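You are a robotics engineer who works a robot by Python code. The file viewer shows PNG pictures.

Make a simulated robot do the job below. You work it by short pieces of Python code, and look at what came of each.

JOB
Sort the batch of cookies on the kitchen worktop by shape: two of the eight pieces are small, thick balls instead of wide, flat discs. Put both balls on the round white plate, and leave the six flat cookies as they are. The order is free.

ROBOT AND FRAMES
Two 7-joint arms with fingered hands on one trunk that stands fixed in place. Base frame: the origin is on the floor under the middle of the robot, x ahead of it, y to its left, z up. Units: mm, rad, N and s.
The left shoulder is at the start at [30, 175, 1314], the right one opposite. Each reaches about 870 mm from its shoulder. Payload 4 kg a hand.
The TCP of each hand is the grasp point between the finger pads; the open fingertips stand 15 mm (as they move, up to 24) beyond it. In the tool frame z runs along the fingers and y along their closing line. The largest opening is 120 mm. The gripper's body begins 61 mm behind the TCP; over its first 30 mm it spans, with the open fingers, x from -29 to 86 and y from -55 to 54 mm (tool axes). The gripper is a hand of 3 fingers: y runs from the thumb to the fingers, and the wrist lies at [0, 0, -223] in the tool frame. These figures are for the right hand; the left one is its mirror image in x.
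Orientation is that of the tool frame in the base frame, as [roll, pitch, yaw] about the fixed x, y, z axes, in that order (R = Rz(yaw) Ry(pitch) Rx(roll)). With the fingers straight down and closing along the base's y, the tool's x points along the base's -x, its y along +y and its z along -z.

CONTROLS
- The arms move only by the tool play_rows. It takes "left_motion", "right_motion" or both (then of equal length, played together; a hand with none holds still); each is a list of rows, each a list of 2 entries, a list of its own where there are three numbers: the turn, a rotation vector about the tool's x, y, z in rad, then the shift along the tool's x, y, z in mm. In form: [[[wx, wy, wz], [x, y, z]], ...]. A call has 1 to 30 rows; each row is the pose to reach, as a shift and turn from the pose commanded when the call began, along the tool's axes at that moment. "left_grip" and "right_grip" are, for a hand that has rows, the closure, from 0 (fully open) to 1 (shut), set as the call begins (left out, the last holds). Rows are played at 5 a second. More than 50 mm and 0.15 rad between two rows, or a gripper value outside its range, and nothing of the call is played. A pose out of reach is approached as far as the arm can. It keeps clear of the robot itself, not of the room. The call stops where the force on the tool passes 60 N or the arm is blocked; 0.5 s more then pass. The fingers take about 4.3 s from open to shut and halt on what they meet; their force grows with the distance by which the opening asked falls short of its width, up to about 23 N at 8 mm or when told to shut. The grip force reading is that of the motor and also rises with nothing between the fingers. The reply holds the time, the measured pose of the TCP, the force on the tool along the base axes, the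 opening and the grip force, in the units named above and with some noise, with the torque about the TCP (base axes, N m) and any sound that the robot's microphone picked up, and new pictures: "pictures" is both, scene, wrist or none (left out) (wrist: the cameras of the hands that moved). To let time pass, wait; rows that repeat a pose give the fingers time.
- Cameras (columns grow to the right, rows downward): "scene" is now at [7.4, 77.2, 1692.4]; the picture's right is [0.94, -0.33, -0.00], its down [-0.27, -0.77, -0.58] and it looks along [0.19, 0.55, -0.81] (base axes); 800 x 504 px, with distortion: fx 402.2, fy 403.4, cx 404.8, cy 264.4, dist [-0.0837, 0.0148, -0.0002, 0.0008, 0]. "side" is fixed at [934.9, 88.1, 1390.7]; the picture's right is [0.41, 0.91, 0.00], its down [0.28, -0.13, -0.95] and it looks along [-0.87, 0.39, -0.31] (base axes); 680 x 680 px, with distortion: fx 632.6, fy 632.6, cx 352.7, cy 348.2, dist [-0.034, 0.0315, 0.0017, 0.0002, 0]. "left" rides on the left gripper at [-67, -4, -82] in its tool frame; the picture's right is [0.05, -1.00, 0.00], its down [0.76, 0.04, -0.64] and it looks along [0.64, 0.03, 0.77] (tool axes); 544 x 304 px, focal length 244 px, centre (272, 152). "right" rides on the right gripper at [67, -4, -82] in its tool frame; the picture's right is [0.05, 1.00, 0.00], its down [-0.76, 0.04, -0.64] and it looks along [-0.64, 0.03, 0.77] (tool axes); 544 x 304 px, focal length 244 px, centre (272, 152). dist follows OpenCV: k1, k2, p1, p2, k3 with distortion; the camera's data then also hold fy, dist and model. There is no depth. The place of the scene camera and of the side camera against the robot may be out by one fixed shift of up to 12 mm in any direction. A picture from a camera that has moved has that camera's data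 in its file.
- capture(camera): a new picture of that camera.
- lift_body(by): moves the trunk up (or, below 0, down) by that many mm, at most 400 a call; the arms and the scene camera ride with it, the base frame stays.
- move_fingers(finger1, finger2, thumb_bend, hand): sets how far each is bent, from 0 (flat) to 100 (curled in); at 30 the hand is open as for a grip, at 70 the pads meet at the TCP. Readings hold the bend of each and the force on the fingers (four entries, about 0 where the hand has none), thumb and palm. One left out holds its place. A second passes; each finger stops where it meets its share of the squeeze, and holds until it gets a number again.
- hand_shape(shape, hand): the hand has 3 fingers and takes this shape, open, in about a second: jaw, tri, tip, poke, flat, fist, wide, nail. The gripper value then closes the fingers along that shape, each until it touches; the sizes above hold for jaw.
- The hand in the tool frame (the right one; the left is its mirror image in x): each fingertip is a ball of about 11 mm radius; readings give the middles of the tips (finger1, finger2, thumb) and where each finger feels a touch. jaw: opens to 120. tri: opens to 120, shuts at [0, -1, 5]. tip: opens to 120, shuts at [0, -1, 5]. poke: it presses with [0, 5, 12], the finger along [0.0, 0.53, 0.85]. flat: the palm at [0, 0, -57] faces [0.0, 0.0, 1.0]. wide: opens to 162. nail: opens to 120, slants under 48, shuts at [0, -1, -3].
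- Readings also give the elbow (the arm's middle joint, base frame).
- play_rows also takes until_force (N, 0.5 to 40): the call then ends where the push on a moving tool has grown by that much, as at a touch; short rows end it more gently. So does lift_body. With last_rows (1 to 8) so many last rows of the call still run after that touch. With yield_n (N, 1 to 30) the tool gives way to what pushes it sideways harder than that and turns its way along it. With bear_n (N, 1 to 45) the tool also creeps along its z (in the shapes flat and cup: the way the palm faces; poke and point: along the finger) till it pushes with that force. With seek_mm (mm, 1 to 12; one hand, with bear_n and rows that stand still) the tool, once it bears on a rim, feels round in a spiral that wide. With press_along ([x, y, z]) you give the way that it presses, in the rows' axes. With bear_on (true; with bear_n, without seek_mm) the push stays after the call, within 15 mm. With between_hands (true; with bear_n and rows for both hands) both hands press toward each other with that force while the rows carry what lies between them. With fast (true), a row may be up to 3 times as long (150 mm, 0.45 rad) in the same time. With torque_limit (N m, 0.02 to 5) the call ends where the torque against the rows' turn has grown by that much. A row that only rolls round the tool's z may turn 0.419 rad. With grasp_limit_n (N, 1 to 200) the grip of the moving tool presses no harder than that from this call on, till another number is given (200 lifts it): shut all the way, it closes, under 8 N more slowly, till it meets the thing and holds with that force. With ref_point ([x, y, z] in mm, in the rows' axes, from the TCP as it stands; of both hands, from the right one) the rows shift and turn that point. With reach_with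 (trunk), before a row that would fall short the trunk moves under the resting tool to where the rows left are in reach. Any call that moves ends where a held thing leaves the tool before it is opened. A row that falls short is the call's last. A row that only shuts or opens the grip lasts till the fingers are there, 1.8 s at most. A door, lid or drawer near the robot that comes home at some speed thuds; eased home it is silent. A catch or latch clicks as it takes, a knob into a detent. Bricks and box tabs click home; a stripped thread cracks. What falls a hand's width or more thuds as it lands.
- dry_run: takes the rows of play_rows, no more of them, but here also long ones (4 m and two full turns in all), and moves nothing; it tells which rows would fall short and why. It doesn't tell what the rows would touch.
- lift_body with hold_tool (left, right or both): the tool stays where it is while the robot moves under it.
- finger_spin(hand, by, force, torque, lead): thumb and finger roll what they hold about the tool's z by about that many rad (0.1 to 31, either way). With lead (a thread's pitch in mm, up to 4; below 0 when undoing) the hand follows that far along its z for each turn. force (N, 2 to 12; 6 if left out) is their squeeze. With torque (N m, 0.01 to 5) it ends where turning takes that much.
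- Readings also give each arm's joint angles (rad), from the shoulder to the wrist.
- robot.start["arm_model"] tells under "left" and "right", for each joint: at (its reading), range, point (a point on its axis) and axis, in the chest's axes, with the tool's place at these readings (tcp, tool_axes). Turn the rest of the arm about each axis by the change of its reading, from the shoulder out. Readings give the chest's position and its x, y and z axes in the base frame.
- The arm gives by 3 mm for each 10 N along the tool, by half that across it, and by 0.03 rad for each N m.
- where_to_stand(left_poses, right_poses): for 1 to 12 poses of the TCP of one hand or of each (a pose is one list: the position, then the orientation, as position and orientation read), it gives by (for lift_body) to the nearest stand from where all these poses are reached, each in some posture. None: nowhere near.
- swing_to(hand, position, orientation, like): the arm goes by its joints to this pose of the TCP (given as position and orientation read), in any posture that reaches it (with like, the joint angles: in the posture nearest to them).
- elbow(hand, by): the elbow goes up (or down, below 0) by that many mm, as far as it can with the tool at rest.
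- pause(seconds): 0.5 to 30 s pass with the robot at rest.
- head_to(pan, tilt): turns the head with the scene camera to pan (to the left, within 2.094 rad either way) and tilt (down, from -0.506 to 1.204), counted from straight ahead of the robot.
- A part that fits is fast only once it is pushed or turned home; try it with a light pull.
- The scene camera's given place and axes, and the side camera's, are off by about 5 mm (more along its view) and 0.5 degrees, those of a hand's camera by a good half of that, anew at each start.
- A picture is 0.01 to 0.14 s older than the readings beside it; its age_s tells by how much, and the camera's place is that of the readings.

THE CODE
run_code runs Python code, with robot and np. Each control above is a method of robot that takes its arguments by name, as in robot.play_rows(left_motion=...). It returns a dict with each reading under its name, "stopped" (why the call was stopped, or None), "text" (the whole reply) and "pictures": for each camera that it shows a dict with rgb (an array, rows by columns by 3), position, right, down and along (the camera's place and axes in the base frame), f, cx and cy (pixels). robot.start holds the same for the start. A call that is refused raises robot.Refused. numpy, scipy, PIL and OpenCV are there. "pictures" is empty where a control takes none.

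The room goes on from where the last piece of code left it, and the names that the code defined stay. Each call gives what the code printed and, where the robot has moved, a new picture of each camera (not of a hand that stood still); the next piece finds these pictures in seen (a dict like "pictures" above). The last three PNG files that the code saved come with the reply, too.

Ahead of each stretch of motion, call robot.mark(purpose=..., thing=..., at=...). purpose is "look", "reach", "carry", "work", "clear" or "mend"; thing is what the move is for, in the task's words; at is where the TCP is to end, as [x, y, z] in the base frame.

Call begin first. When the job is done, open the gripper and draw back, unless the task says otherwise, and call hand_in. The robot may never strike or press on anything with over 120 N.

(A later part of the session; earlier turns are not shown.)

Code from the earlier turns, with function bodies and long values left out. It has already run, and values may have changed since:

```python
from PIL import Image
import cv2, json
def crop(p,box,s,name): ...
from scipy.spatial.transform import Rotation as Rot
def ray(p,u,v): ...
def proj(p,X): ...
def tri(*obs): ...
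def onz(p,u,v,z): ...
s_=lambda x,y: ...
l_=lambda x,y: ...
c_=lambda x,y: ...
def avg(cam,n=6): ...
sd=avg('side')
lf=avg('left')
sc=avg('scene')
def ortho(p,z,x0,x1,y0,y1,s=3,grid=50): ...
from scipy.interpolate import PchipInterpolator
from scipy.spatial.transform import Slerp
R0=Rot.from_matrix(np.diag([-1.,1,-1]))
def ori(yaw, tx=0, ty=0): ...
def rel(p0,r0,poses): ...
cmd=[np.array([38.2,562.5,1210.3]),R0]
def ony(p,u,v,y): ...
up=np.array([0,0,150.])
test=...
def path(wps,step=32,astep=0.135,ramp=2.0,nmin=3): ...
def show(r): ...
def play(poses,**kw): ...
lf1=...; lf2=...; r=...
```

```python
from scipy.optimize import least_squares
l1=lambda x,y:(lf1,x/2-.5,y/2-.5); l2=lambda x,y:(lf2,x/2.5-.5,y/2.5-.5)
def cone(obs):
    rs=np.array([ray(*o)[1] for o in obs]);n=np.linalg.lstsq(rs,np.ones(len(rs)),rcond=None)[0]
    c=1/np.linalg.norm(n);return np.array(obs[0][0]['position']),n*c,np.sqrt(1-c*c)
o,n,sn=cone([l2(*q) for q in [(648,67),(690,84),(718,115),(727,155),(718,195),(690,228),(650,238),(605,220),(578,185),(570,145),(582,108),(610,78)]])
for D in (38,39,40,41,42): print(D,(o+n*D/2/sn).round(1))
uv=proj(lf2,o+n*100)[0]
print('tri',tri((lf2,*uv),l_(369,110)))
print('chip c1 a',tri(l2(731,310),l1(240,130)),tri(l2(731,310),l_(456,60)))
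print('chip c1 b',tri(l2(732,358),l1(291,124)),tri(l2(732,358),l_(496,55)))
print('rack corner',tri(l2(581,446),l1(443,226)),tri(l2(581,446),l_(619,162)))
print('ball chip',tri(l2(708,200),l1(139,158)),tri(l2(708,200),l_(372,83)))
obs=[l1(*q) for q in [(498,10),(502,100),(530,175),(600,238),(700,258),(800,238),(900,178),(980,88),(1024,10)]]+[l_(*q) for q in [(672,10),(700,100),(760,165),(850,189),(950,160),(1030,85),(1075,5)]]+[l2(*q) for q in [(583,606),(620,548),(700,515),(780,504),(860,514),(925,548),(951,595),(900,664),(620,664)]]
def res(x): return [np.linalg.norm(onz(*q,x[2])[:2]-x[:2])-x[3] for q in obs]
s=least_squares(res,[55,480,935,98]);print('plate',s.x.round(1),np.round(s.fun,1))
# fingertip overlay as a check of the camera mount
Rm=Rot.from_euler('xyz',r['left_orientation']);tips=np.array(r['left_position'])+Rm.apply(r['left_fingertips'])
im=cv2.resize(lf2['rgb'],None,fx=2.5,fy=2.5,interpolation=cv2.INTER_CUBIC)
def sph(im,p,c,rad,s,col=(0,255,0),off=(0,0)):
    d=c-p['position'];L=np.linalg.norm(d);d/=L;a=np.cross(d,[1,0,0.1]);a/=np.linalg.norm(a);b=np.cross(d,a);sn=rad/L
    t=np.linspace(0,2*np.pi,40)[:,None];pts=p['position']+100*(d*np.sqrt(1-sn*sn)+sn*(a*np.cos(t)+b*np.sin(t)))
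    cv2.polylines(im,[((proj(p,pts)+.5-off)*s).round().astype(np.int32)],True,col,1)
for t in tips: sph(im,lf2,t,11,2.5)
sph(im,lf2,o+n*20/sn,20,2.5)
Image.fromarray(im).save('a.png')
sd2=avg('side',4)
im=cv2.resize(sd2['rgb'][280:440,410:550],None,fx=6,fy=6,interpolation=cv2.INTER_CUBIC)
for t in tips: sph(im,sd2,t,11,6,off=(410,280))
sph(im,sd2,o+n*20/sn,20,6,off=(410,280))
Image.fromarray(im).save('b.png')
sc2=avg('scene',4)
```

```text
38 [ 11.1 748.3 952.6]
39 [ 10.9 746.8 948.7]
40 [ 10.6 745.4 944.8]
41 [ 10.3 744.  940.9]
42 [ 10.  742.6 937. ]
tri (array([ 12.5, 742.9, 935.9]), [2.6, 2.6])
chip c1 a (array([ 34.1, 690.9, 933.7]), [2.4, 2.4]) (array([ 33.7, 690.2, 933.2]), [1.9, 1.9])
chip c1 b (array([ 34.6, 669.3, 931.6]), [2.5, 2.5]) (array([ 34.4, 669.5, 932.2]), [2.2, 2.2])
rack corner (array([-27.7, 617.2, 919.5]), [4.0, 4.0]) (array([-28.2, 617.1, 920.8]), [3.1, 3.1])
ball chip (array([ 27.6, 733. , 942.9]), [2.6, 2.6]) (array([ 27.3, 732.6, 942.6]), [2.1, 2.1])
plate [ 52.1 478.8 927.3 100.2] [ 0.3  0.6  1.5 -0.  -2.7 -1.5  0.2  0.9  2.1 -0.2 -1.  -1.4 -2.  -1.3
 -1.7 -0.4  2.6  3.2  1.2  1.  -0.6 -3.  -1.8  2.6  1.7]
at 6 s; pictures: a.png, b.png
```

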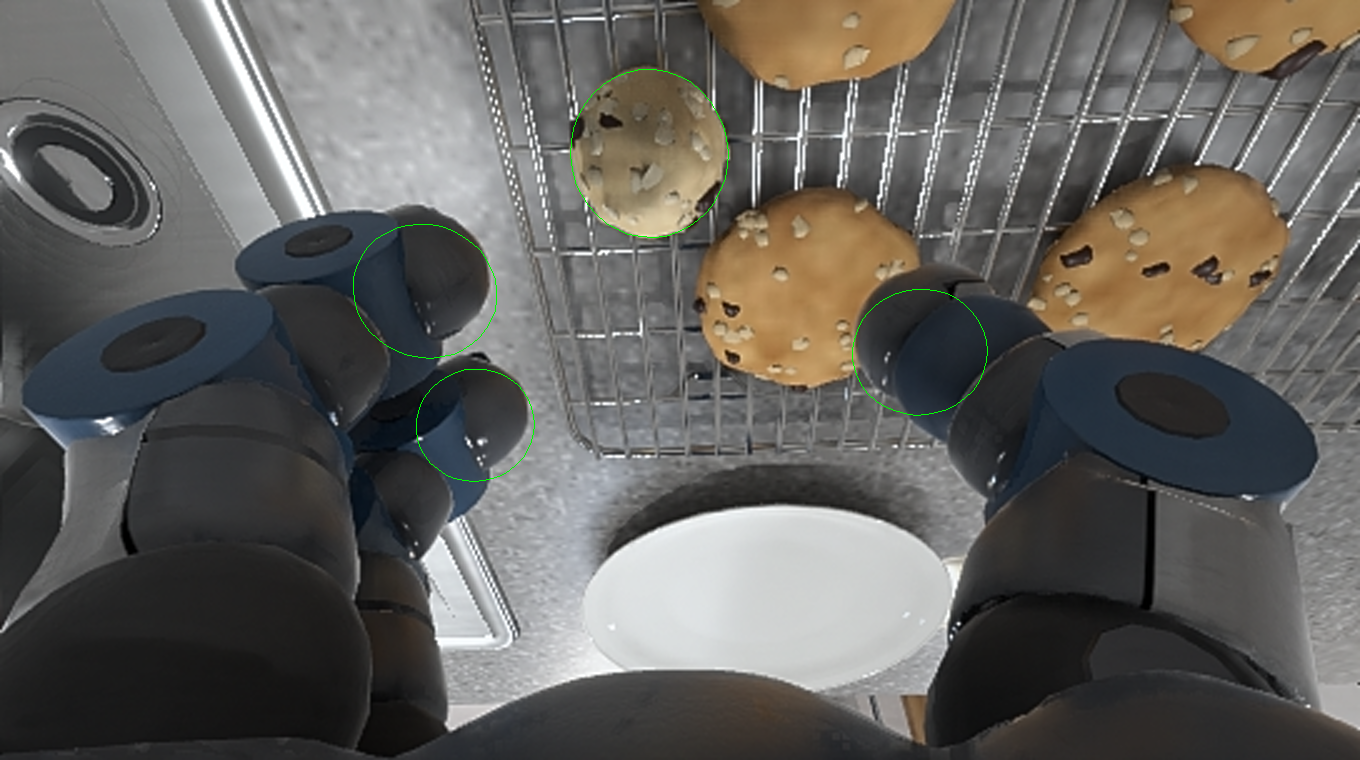

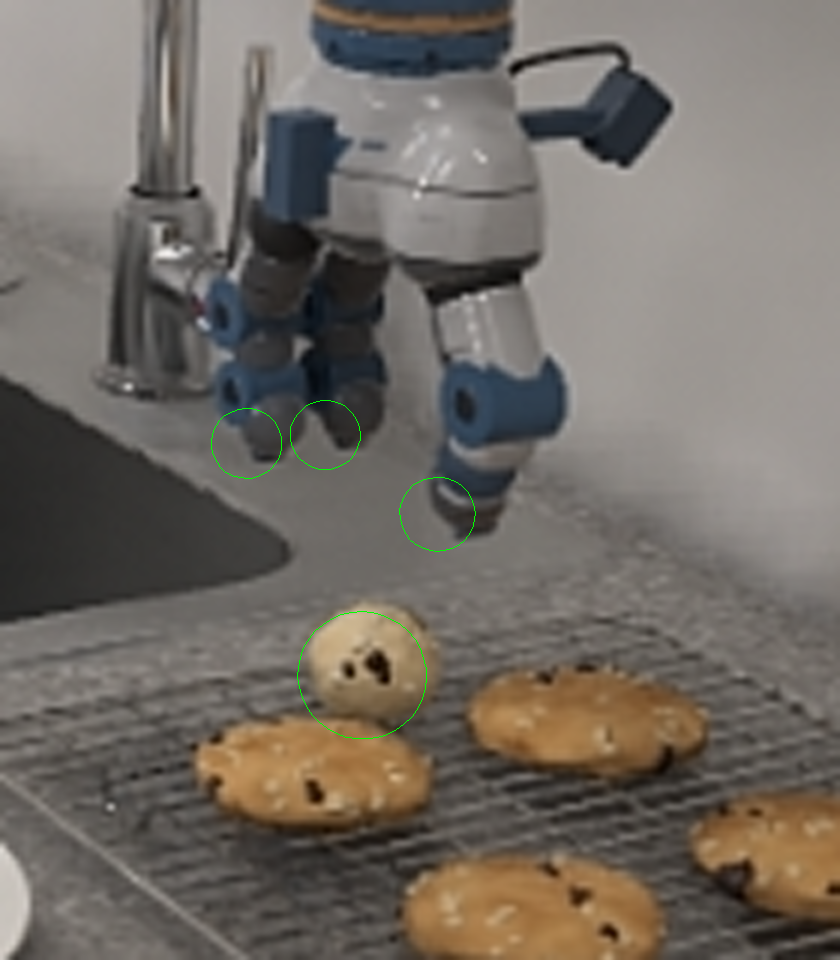

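```python
s6=lambda x,y:(sd,410+x/6-.5,280+y/6-.5)
def so(x,y): return (sd,*proj(sd,[x,y,936])[0])
for p in (lf,lf1,lf2): p['k']=0
sd['k']=1;sd2['k']=1;sc['k']=2;sc2['k']=2
def corr(p,x):
    k=p['k'];c=x[6*k:6*k+6];M=np.array([p['right'],p['down'],p['along']]).T
    q=dict(p);q['position']=np.array(p['position'])+M@c[:3]+(x[18:21] if k else 0)
    N=M@Rot.from_rotvec(np.radians(c[3:])).as_matrix();q['right'],q['down'],q['along']=N.T;return q
pts={'A':[l_(369,110),(lf2,*uv),s6(373,663)],
 'Achip':[l2(708,200),l1(139,158),l_(372,83),s6(377,664)],
 'Achip2':[l1(166,166),l_(392,91),s6(348,669)],
 'c1a':[l2(731,310),l1(240,130),l_(456,60)],
 'c1b':[l2(732,358),l1(291,124),l_(496,55)],
 'c3a':[l2(1076,257),so(138,723)],'c3b':[l2(1155,269),so(157,719)],'c3c':[l2(1208,268),so(179,713)],
 'rc':[l2(581,446),l1(443,226),l_(619,162),s_(436,187)],
 'B':[s_(1107,402),c_(284,300),(sc2,440.5,153.5)],
 'c5':[s_(924,392),c_(222,409),(sc2,426.5,177)],
 'rc2':[s_(912,541),c_(424,487),(sc2,473,193)],
 'hob':[(sd,430,589),(sc,534,299),(sc2,553.5,261.5)]}
known=[(tips[0],l2(418,272),3),(tips[1],l2(469,410),3),(tips[2],l2(925,327),3),(tips[0],s6(348,414),.8),(tips[1],s6(268,425),.8),(tips[2],s6(468,500),.8)]
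rim=obs+[s_(x,y) for x,y in [(60,285),(270,192),(473,285),(270,373)]]
def solve():
    names=list(pts);x0=np.r_[np.zeros(21),[52,479,928,100],np.concatenate([tri(*pts[n])[0] for n in names])]
    pri=np.r_[[2.5,2.5,3,.3,.3,.3],[4,4,6,.5,.5,.5]*2,[6,6,6]]
    def f(x):
        o=list(x[:21]/pri)
        for i,n in enumerate(names):
            X=x[25+3*i:28+3*i]
            for p,u,v in pts[n]: o+=list((proj(corr(p,x),X)[0]-(u,v))/(1.5 if n[:2]=='rc' else .7))
        for X,(p,u,v),sg in known: o+=list((proj(corr(p,x),X)[0]-(u,v))/sg)
        for p,u,v in rim: o.append((np.linalg.norm(onz(corr(p,x),u,v,x[23])[:2]-x[21:23])-x[24])/1.5)
        return np.array(o)
    s=least_squares(f,x0,loss='soft_l1');sig=np.sqrt(np.diag(np.linalg.inv(s.jac.T@s.jac)))
    print('cams',s.x[:21].round(2),'\nplate',s.x[21:25].round(1),'rms',s.fun.std().round(2))
    for i,n in enumerate(names): print(n,s.x[25+3*i:28+3*i].round(1),sig[25+3*i:28+3*i].round(1))
    return s.x,{n:s.x[25+3*i:28+3*i] for i,n in enumerate(names)}
X,W=solve()
print('ball dia',2*sn*np.linalg.norm(W['A']-corr(lf2,X)['position']))
Image.fromarray(np.hstack([ortho(corr(lf2,X),930,-50,130,640,840,3.5,20),ortho(corr(lf,X),930,-50,130,640,840,3.5,20)])).save('a.png')
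```

```text
cams [ 1.060e+00  3.890e+00 -2.350e+00  2.000e-02  3.400e-01 -7.600e-01
 -1.780e+00  2.320e+00  1.330e+00 -1.600e-01  2.000e-01  1.000e-02
 -1.900e-01 -3.700e-01 -7.870e+00 -5.000e-02  1.000e-01  2.800e-01
 -2.680e+00 -1.075e+01 -3.400e-01] 
plate [ 54.3 479.2 932.9 100. ] rms 0.85
A [ 11.3 741.4 942.4] [0.9 0.9 1.5]
Achip [ 26.4 731.5 948.9] [0.9 0.9 1.3]
Achip2 [ 21.9 723.4 947.2] [1.3 1.7 1.9]
c1a [ 33.4 689.6 939.4] [0.8 0.9 1.4]
c1b [ 34.3 668.4 937.4] [0.8 0.9 1.4]
c3a [141.7 701.9 934.6] [1.6 1.8 1.5]
c3b [166.2 698.  937. ] [1.7 1.9 1.5]
c3c [184.7 696.3 934.7] [1.8 2.  1.5]
rc [-26.8 615.3 924.9] [1.7 1.3 2.6]
B [330.1 737.1 943.4] [6.6 6.4 4.5]
c5 [276.1 687.2 932.2] [6.7 5.9 4.4]
rc2 [356.7 613.7 923.5] [6.6 6.2 5. ]
hob [432.3 397.1 913.9] [6.3 5.5 5. ]
ball dia 41.7296389566409
at 6 s; pictures: a.png
```

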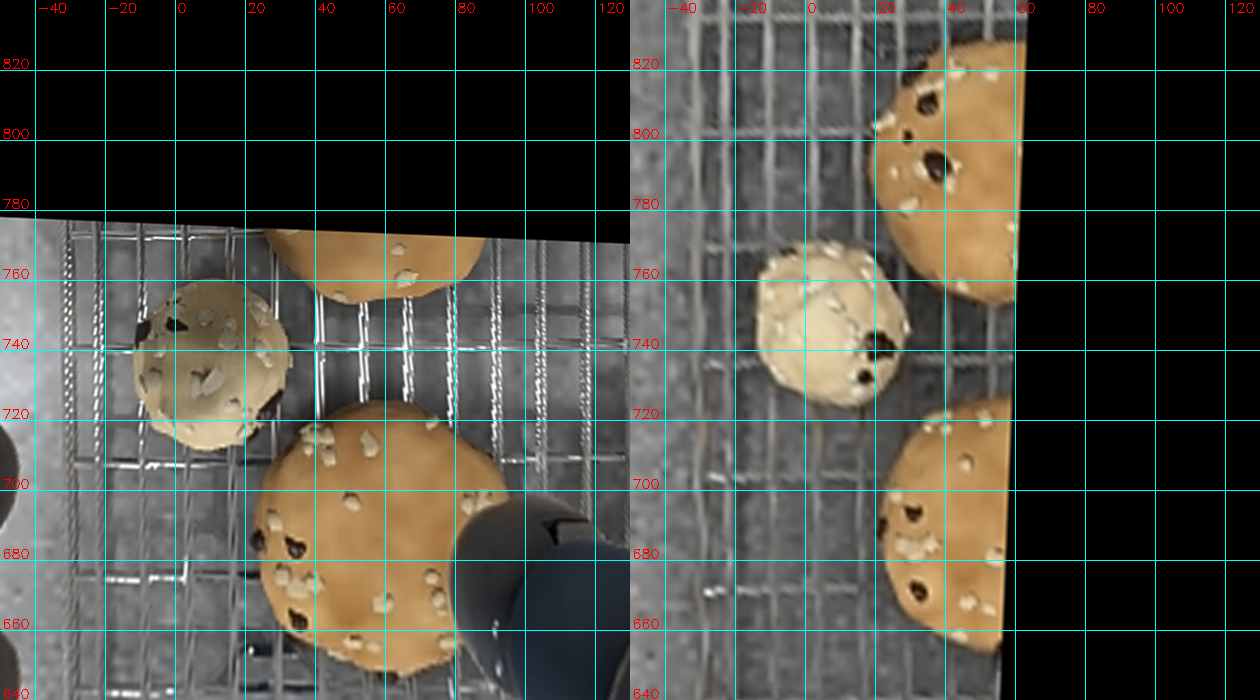

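```python
robot.mark(purpose='reach',thing='ball at the sink end of the rack',at=[12.5,741,947])
r=play(path([([13,740.5,982],ori(90)),([12.5,741,947],ori(90))],step=14))
lf3=avg('left',3);sd3=avg('side',3)
im=cv2.resize(lf3['rgb'],None,fx=2.5,fy=2.5,interpolation=cv2.INTER_CUBIC)
Rm=Rot.from_euler('xyz',r['left_orientation']);tips3=np.array(r['left_position'])+Rm.apply(r['left_fingertips'])
for t in tips3: sph(im,corr(lf3,X),t,11,2.5)
sph(im,corr(lf3,X),W['A'],20.8,2.5)
Image.fromarray(im).save('a.png');crop(sd3,(410,300,550,440),6,'b.png')
```

```text
{'stopped': None, 't': 7.5, 'left_position': [12.6, 741.9, 947.4], 'left_orientation': [3.139, -0.003, -1.574], 'left_ft_force': [-0.3, 0.3, -0.4], 'left_torque': [-0.01, 0.03, 0.02], 'left_grip_width': 59.9, 'left_grasp_force': 0.1, 'left_shape': 'jaw', 'left_bend': [50.0, 50.0, 50.0], 'left_finger forces': [0.0, 0.1, 0.0, 0.1, 0.1, 0.0], 'left_fingertips': [[-15.2, 41.1, 5.9], [14.5, 40.7, 4.7], [0.5, -41.9, 3.4]], 'left_joint angles': [1.428, 0.644, -0.304, 1.215, 0.251, 0.967, 1.388], 'left_elbow': [52.2, 469.8, 1315.0], 'chest position': [0.8, -0.6, 1164.4]}
Traceback (most recent call last):
  File "code8", line 7, in <module>
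    for t in tips3: sph(im,corr(lf3,X),t,11,2.5)
                           ~~~~^^^^^^^
  File "code7", line 7, in corr
    k=p['k'];c=x[6*k:6*k+6];M=np.array([p['right'],p['down'],p['along']]).T
      ~^^^^^
KeyError: 'k'
at 8 s; pictures: scene, left, side
```

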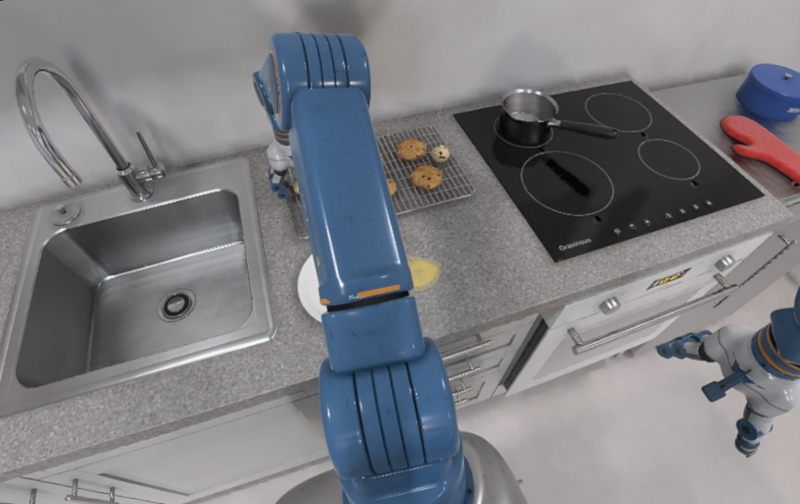

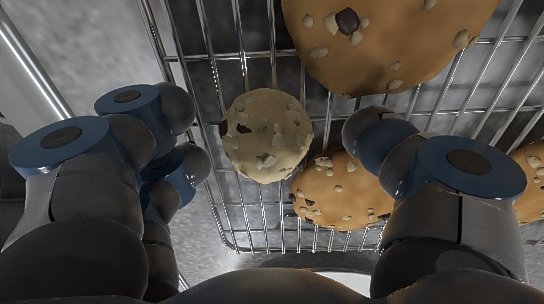

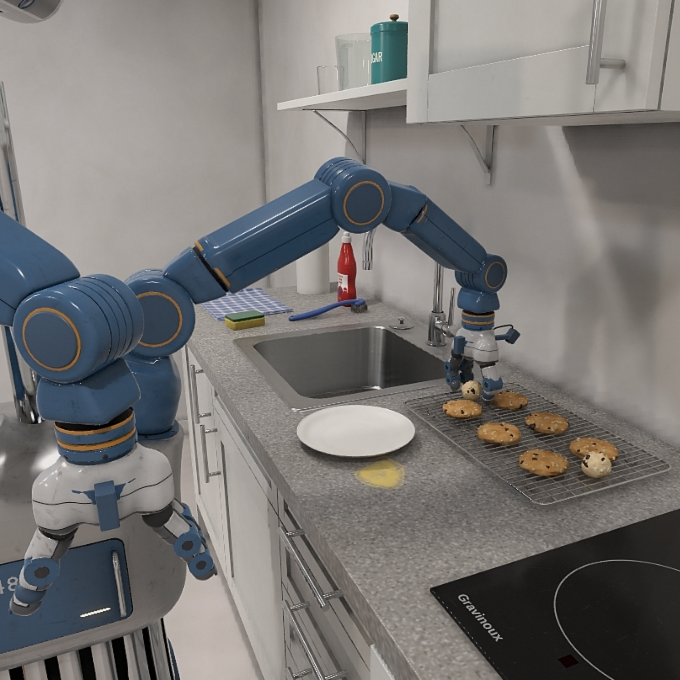

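```python
_avg=avg
def avg(cam,n=4):
    p=_avg(cam,n);p['k']={'left':0,'side':1,'scene':2}[cam];return p
lf3['k']=0;sd3['k']=1
for t in tips3: sph(im,corr(lf3,X),t,11,2.5)
sph(im,corr(lf3,X),W['A'],20.8,2.5)
Image.fromarray(im).save('a.png');crop(sd3,(410,300,550,440),6,'b.png')
print(tips3.round(1))
print(tri((corr(lf3,X),266.5,135.5),(corr(lf2,X),*uv),(corr(lf,X),*l_(369,110)[1:])))
```

```text
[[-28.5 757.2 941.6]
 [-28.2 727.5 942.8]
 [ 54.5 741.3 943.9]]
(array([ 12.2, 741.5, 942.8]), [1.5, 1.0, 0.5])
at 8 s; pictures: a.png, b.png
```

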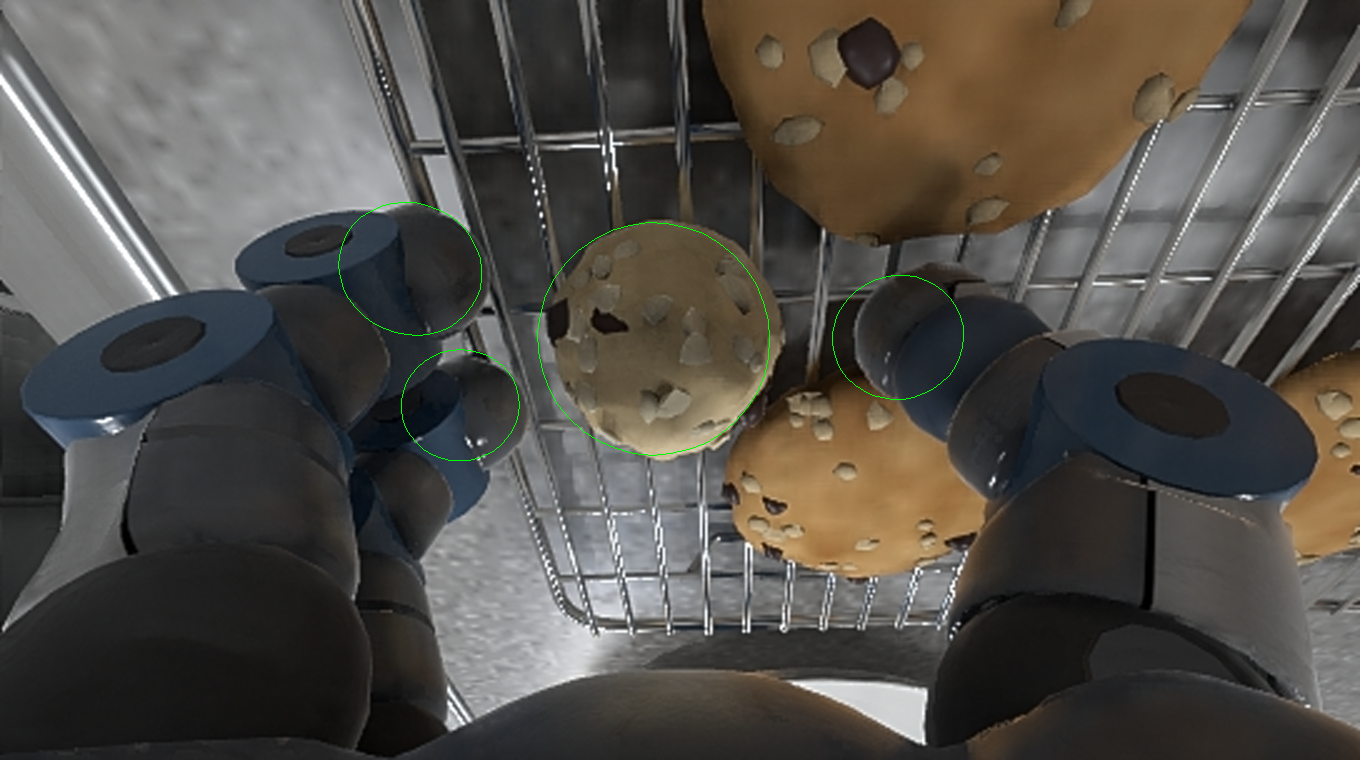

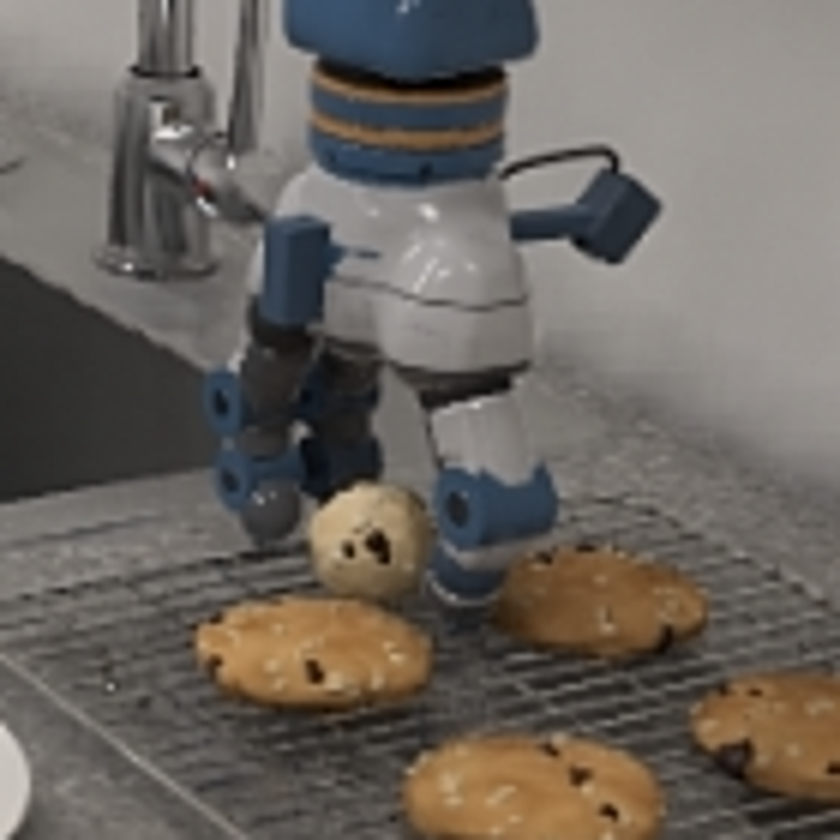

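```python
r=play([(cmd[0],cmd[1])],left_grip=1.0,grasp_limit_n=6)
print(r['text'])
```

```text
{'stopped': None, 't': 9.6, 'left_position': [12.8, 741.8, 947.7], 'left_orientation': [3.139, -0.003, -1.574], 'left_ft_force': [0.4, 0.2, 1.0], 'left_mean force': [-0.02, 0.11, 0.18], 'left_torque': [-0.02, 0.02, 0.01], 'left_grip_width': 27.9, 'left_grasp_force': 5.6, 'left_shape': 'jaw', 'left_bend': [61.0, 60.0, 61.0], 'left_finger forces': [2.5, 3.3, 0.0, 0.1, 5.8, 0.1], 'left_fingertips': [[-16.0, 24.4, 5.1], [16.3, 24.9, 4.6], [0.4, -24.6, 3.7]], 'left_touch': [[-10.8, 17.8, 6.8], [10.8, 19.6, 7.5], [0.3, -15.9, 7.4]], 'left_joint angles': [1.426, 0.644, -0.305, 1.215, 0.251, 0.967, 1.388], 'left_elbow': [52.2, 469.8, 1315.0], 'chest position': [0.8, -0.7, 1164.4]}
t: 9.6
left_position: [12.8, 741.8, 947.7]
left_orientation: [3.139, -0.003, -1.574]
left_ft_force: [0.4, 0.2, 1.0]
left_mean force: [-0.02, 0.11, 0.18]
left_torque: [-0.02, 0.02, 0.01]
left_grip_width: 27.9
left_grasp_force: 5.6
left_shape: jaw
left_bend: [61.0, 60.0, 61.0]
left_finger forces: [2.5, 3.3, 0.0, 0.1, 5.8, 0.1]
left_fingertips: [[-16.0, 24.4, 5.1], [16.3, 24.9, 4.6], [0.4, -24.6, 3.7]]
left_touch: [[-10.8, 17.8, 6.8], [10.8, 19.6, 7.5], [0.3, -15.9, 7.4]]
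left_joint angles: [1.426, 0.644, -0.305, 1.215, 0.251, 0.967, 1.388]
left_elbow: [52.2, 469.8, 1315.0]
right_position: [440.0, 79.7, 1036.1]
right_orientation: [-3.141, -0.001, 3.141]
right_ft_force: [-0.5, -0.6, 0.2]
right_mean force: [0.2, -0.05, 0.14]
right_torque: [0.01, 0.05, -0.01]
right_grip_width: 119.9
right_grasp_force: 0.0
right_shape: jaw
right_bend: [30.0, 30.0, 30.0]
right_finger forces: [0.0, 0.0, 0.0, 0.0, 0.0, 0.1]
right_fingertips: [[15.2, 70.5, 5.7], [-15.9, 70.4, 5.2], [-0.2, -71.6, 3.1]]
right_joint angles: [-0.454, 0.799, 0.192, 1.625, -0.51, 1.0, -0.628]
right_elbow: [263.7, -130.9, 1397.8]
left joints allow a turn about the tool's z of: [4.887, -1.92]
trunk travel left (down, up): [-226.0, 314.0]
chest position: [0.8, -0.7, 1164.4]
chest axes: [[1.0, 0.0, -0.0002], [0.0, 1.0, 0.0], [0.0002, 0.0, 1.0]]
head pan, tilt: [1.234, 0.951]
at 10 s; pictures: scene, left, side
```

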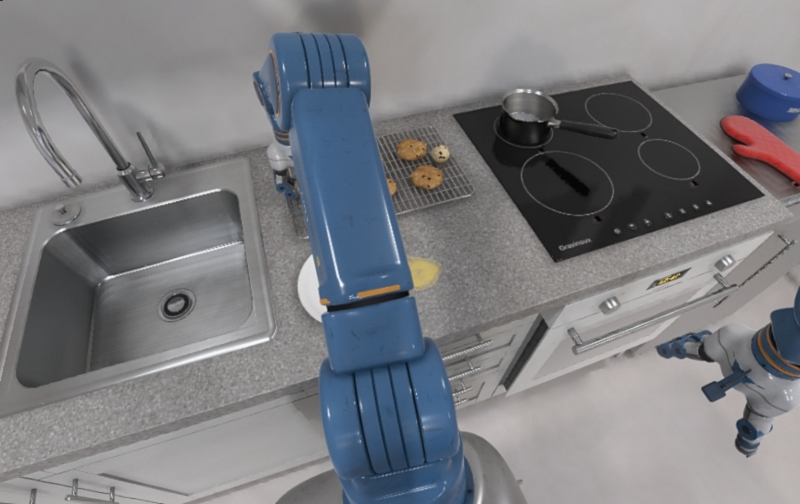

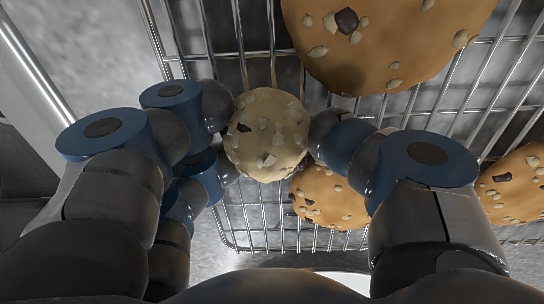

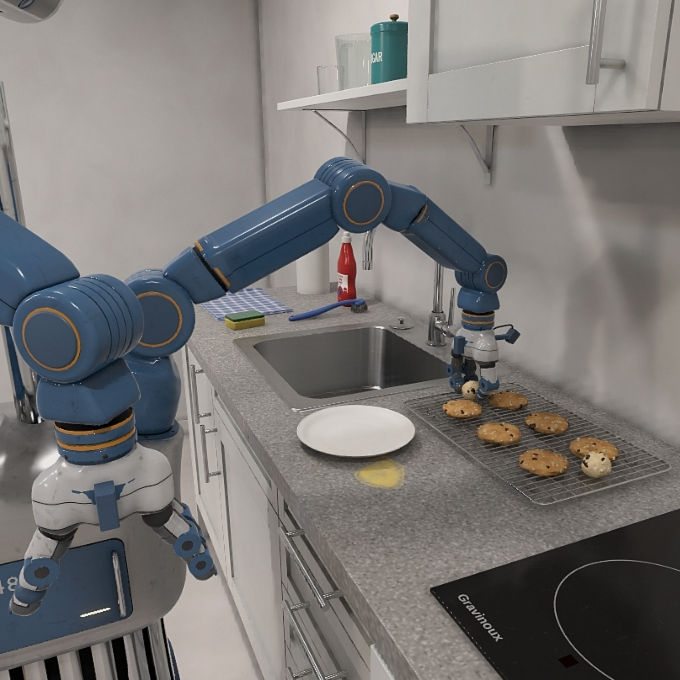

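```python
robot.mark(purpose='carry',thing='first ball to the white plate',at=[26,479,943])
ps=path([([12.5,741,980],ori(90)),([14,705,1003],ori(78)),([24,520,998],ori(10)),([26,479,960],ori(0))],step=30,ramp=2.5)
print(len(ps),robot.dry_run(left_motion=rel(*cmd,ps))['text'])
r=play(ps)
lf4=avg('left',3);sd4=avg('side',3)
crop(lf4,(0,0,544,304),2.5,'a.png');crop(sd4,(280,340,440,480),6,'b.png')
```

```text
16 every row is in reach
left fingertips at the last pose, as now bent (base frame): [[42.0, 502.0, 955.0], [10.0, 503.0, 955.0], [26.0, 453.0, 957.0]]
{'stopped': None, 't': 13.3, 'left_position': [26.3, 478.5, 960.4], 'left_orientation': [-3.14, 0.001, -3.14], 'left_ft_force': [0.2, 0.4, -1.0], 'left_torque': [-0.01, -0.01, 0.01], 'left_grip_width': 23.6, 'left_grasp_force': 3.7, 'left_shape': 'jaw', 'left_bend': [62.0, 62.0, 62.0], 'left_finger forces': [1.6, 1.6, 0.1, 0.0, 2.3, 0.0], 'left_fingertips': [[-13.7, 21.8, 4.8], [14.8, 23.7, 5.0], [0.3, -23.3, 3.2]], 'left_touch': [[-9.1, 16.9, 11.3], [9.2, 18.3, 13.1], [0.1, -13.5, 6.3]], 'left_joint angles': [1.407, 0.044, -0.18, 2.386, 0.044, 0.363, -0.051], 'left_elbow': [34.9, 335.4, 1459.8], 'chest position': [0.8, -0.6, 1164.4]}
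at 13 s; pictures: scene, left, side, a.png, b.png
```

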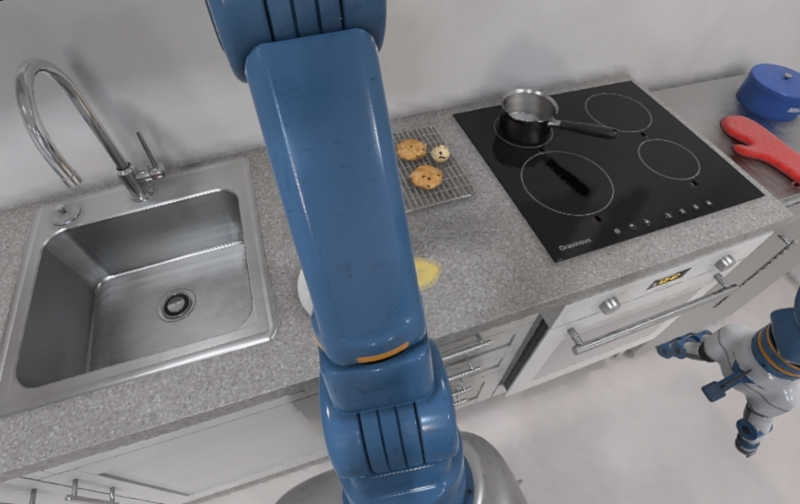

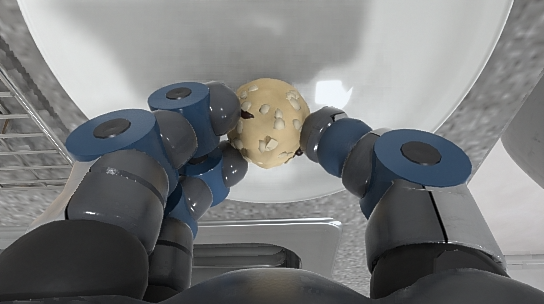

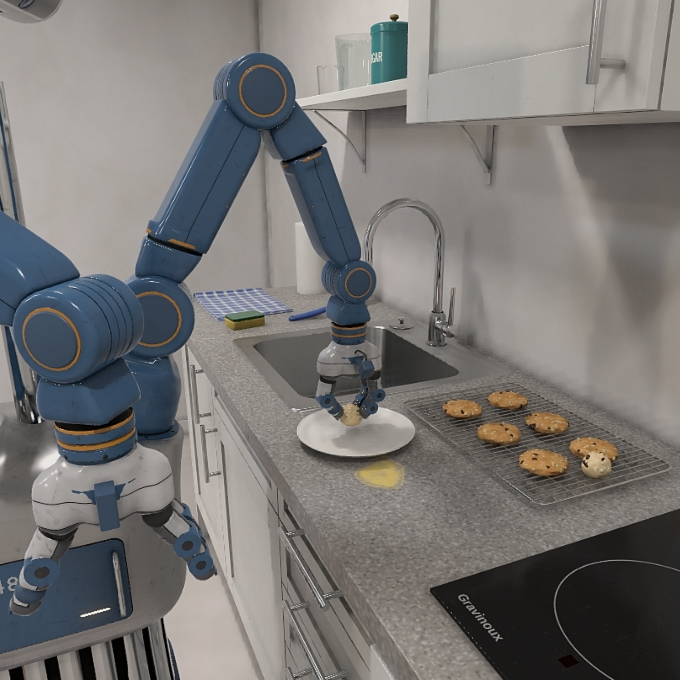

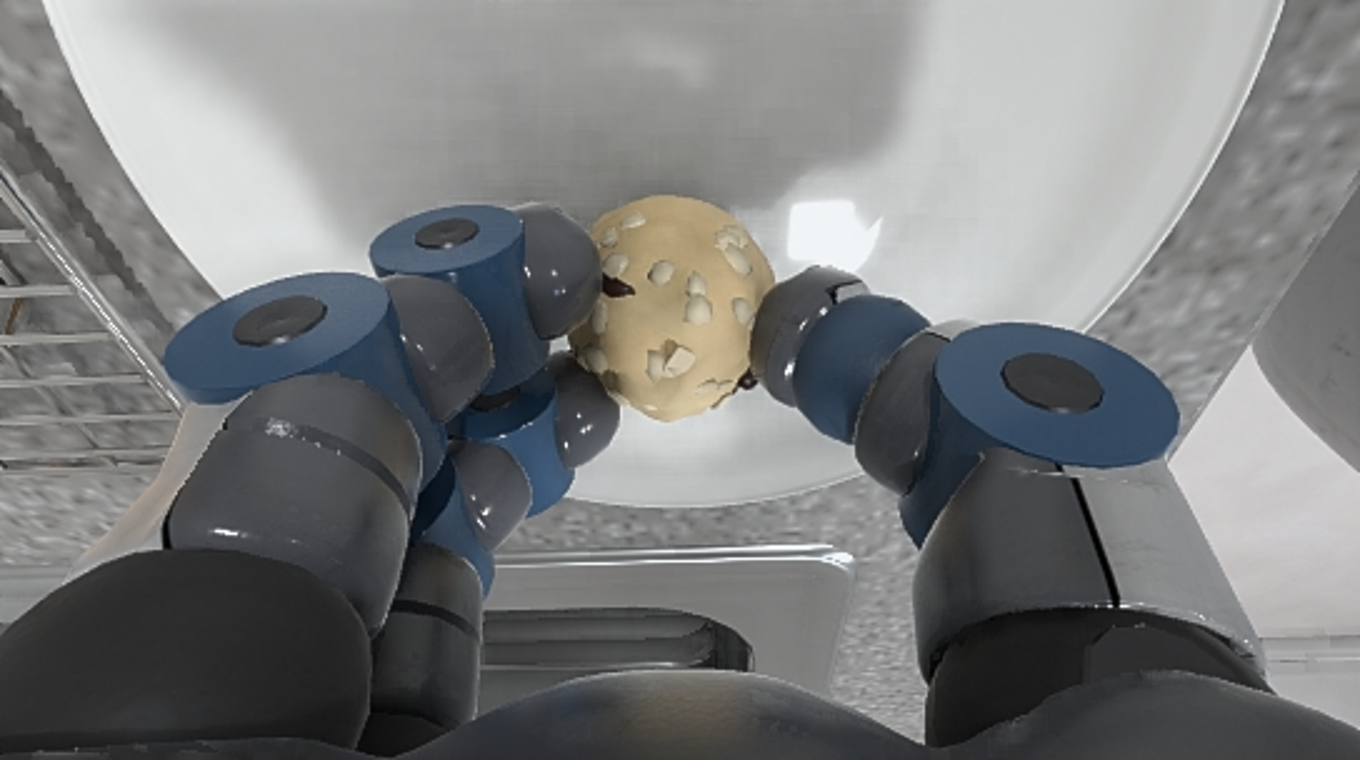

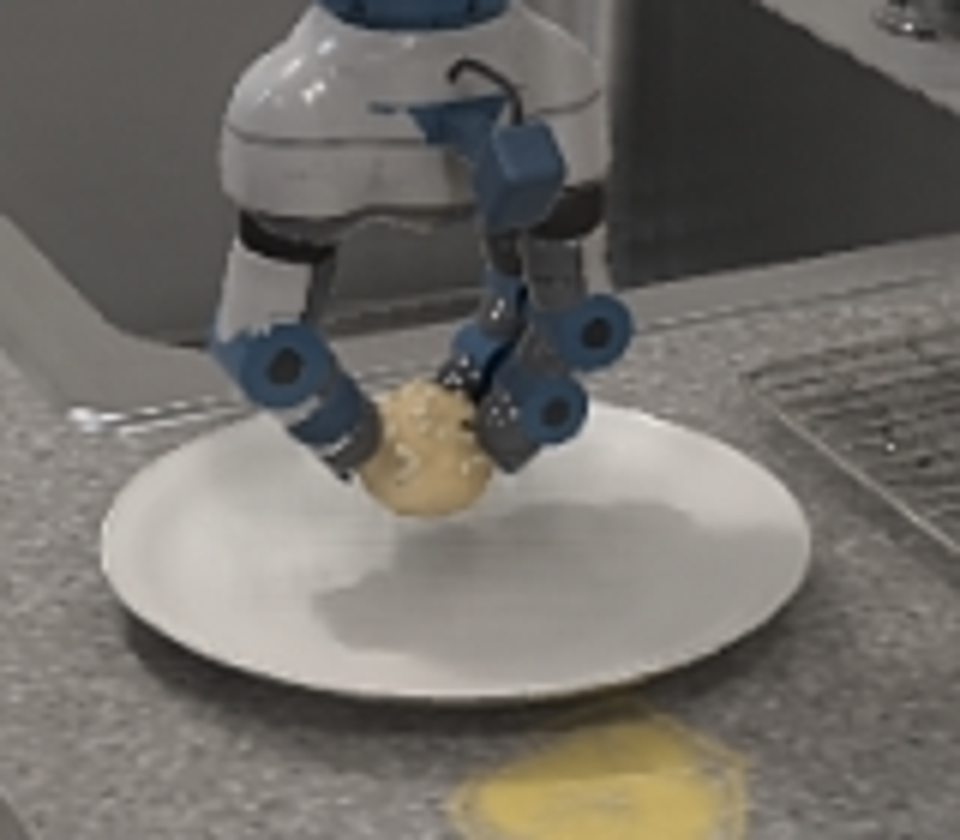

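```python
robot.mark(purpose='carry',thing='first ball to the white plate',at=[26,479,949])
r=play([(np.array([26,479,z]),ori(0)) for z in np.arange(957.5,941,-2.)],until_force=1.5)
lf5=avg('left',3);sd5=avg('side',3)
crop(lf5,(0,0,544,304),2.5,'a.png');crop(sd5,(280,340,440,480),6,'b.png')
```

```text
{'stopped': "stopped in row 9 (left hand): the force on the tool changed by as much as was asked; the commanded pose now lies on the row's line, as far along as the tool got", 't': 15.7, 'left_position': [26.2, 478.8, 943.8], 'left_orientation': [-3.14, 0.001, -3.14], 'left_ft_force': [0.0, -0.2, -0.7], 'left_torque': [-0.02, -0.01, -0.02], 'left_grip_width': 24.7, 'left_grasp_force': 4.2, 'left_shape': 'jaw', 'left_bend': [62.0, 62.0, 62.0], 'left_finger forces': [1.7, 1.7, 0.0, 0.0, 3.1, 0.0], 'left_fingertips': [[-16.3, 22.3, 3.4], [14.8, 23.7, 5.0], [0.3, -23.3, 3.2]], 'left_touch': [[-10.5, 18.6, 14.8], [8.8, 18.7, 14.4], [-0.1, -12.9, 5.7]], 'left_joint angles': [1.417, 0.098, -0.178, 2.384, 0.086, 0.312, -0.094], 'left_elbow': [36.0, 352.5, 1447.0], 'chest position': [0.8, -0.6, 1164.4]}
at 16 s; pictures: scene, left, side, a.png, b.png
```

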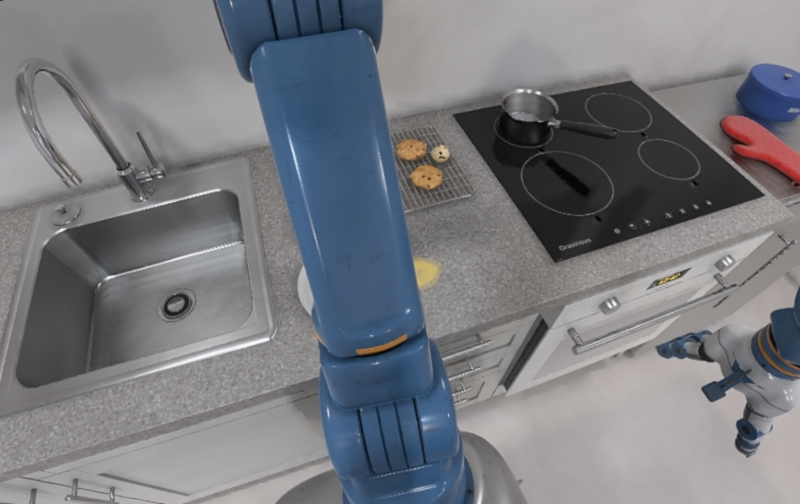

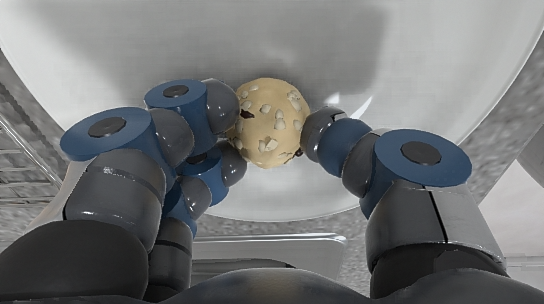

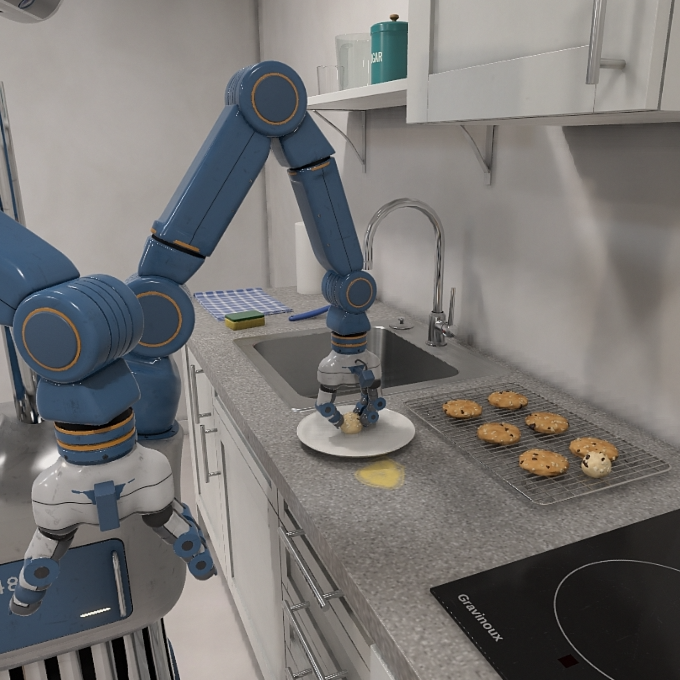

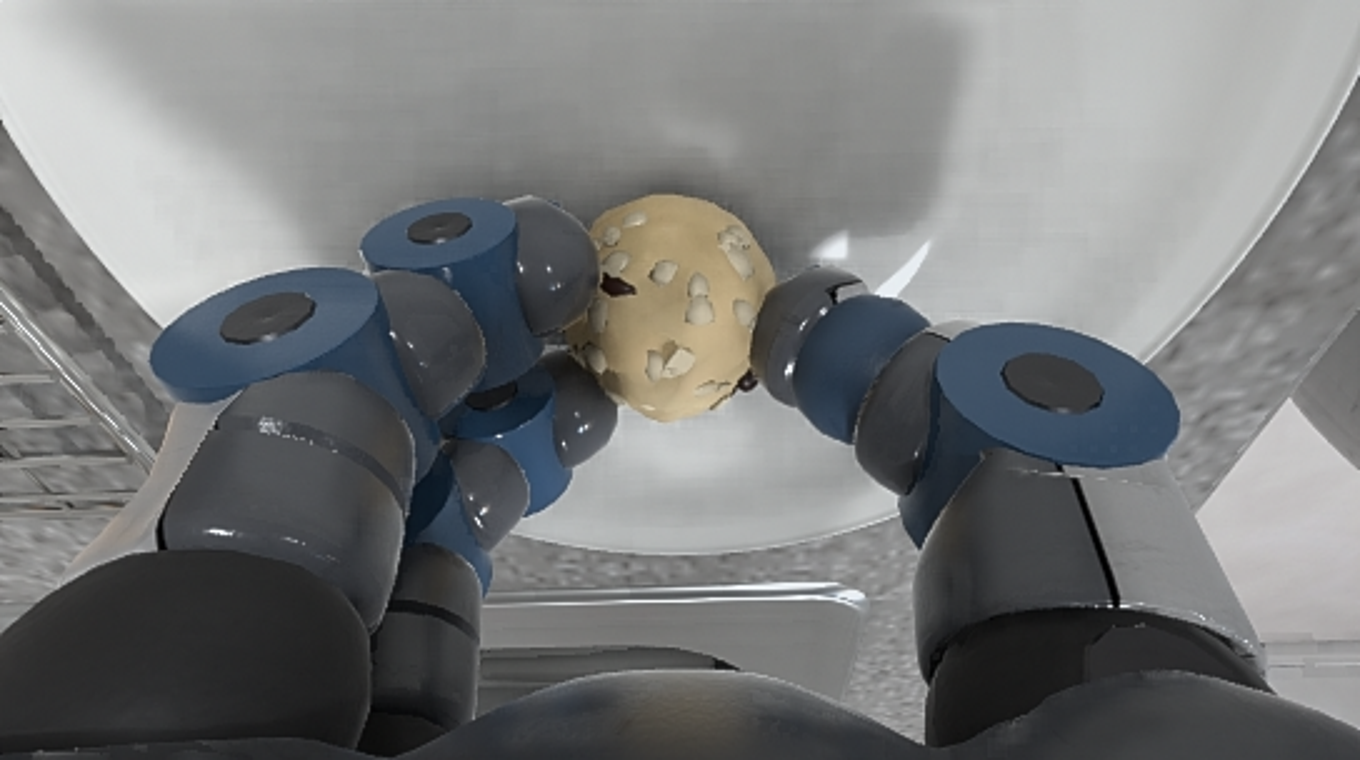

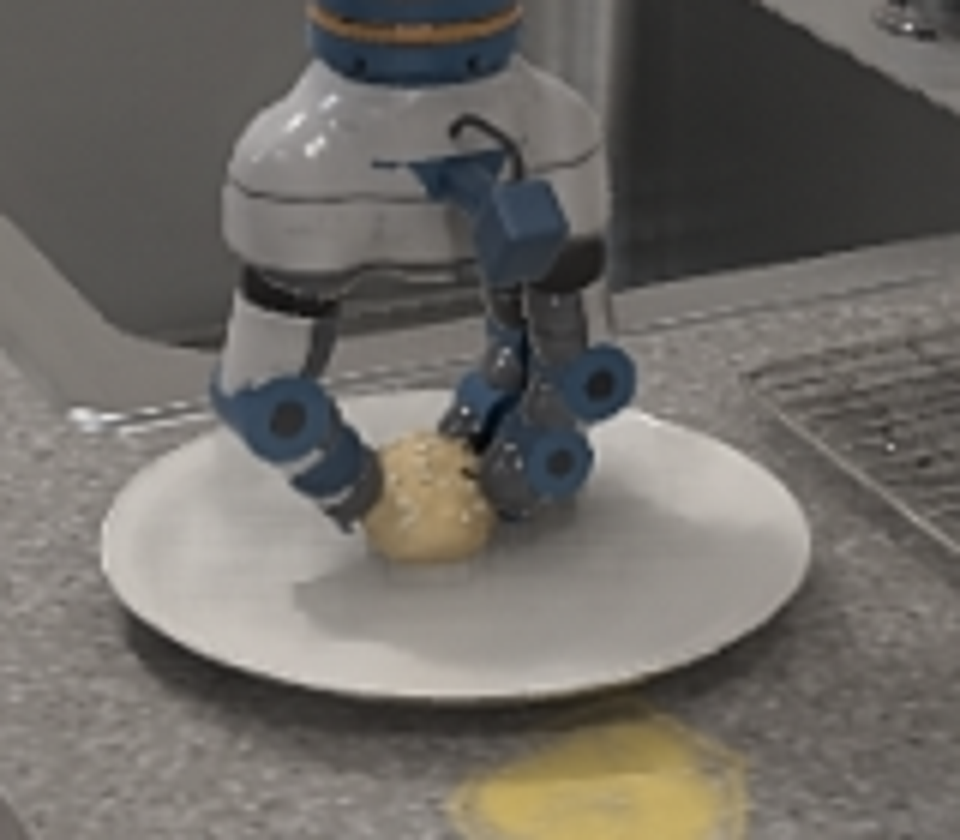

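```python
cmd[:]=[np.array([26,479,943.4]),ori(0)]
robot.mark(purpose='clear',thing='first ball on the white plate',at=[26,479,943])
r=play([(cmd[0],cmd[1])],left_grip=0.5)
print('pot rim left',onz(corr(sc2,X),500,101,1000),'pot base left',onz(corr(sc2,X),499,130,915))
RB=ori(-90,2,6);zB=RB.apply([0,0,1])
gB=np.array([329,738,945.]);hB=gB-65*zB;print(hB)
ps=path([([26,479,978],ori(0)),([55,503,1004],ori(-10)),(hB,RB)],step=34,ramp=2.5)
print(len(ps),robot.dry_run(left_motion=rel(*cmd,ps+[(gB+[5,5,0],RB)]))['text'])
sd6=avg('side',3);crop(sd6,(280,340,440,480),6,'b.png')
```

```text
{'stopped': None, 't': 17.2, 'left_position': [26.2, 478.8, 943.8], 'left_orientation': [-3.14, 0.001, -3.14], 'left_ft_force': [1.4, 0.0, 0.0], 'left_mean force': [-0.2, 0.08, 0.2], 'left_torque': [0.03, -0.02, -0.02], 'left_grip_width': 59.4, 'left_grasp_force': 0.0, 'left_shape': 'jaw', 'left_bend': [50.0, 50.0, 50.0], 'left_finger forces': [0.0, 0.1, 0.1, 0.0, 0.0, 0.1], 'left_fingertips': [[-15.3, 39.9, 4.0], [14.5, 40.2, 4.8], [-0.3, -42.1, 3.6]], 'left_joint angles': [1.417, 0.098, -0.178, 2.384, 0.086, 0.311, -0.094], 'left_elbow': [36.0, 352.5, 1447.0], 'chest position': [0.8, -0.6, 1164.4]}
pot rim left [ 511.63413467  808.01775474 1000.        ] pot base left [524.8960497  805.86355558 915.        ]
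[ 326.73567687  731.2070306  1009.60439929]
16 every row is in reach
left fingertips at the last pose, as now bent (base frame): [[374.0, 727.0, 942.0], [374.0, 758.0, 944.0], [292.0, 743.0, 942.0]]
at 17 s; pictures: scene, left, side, b.png
```

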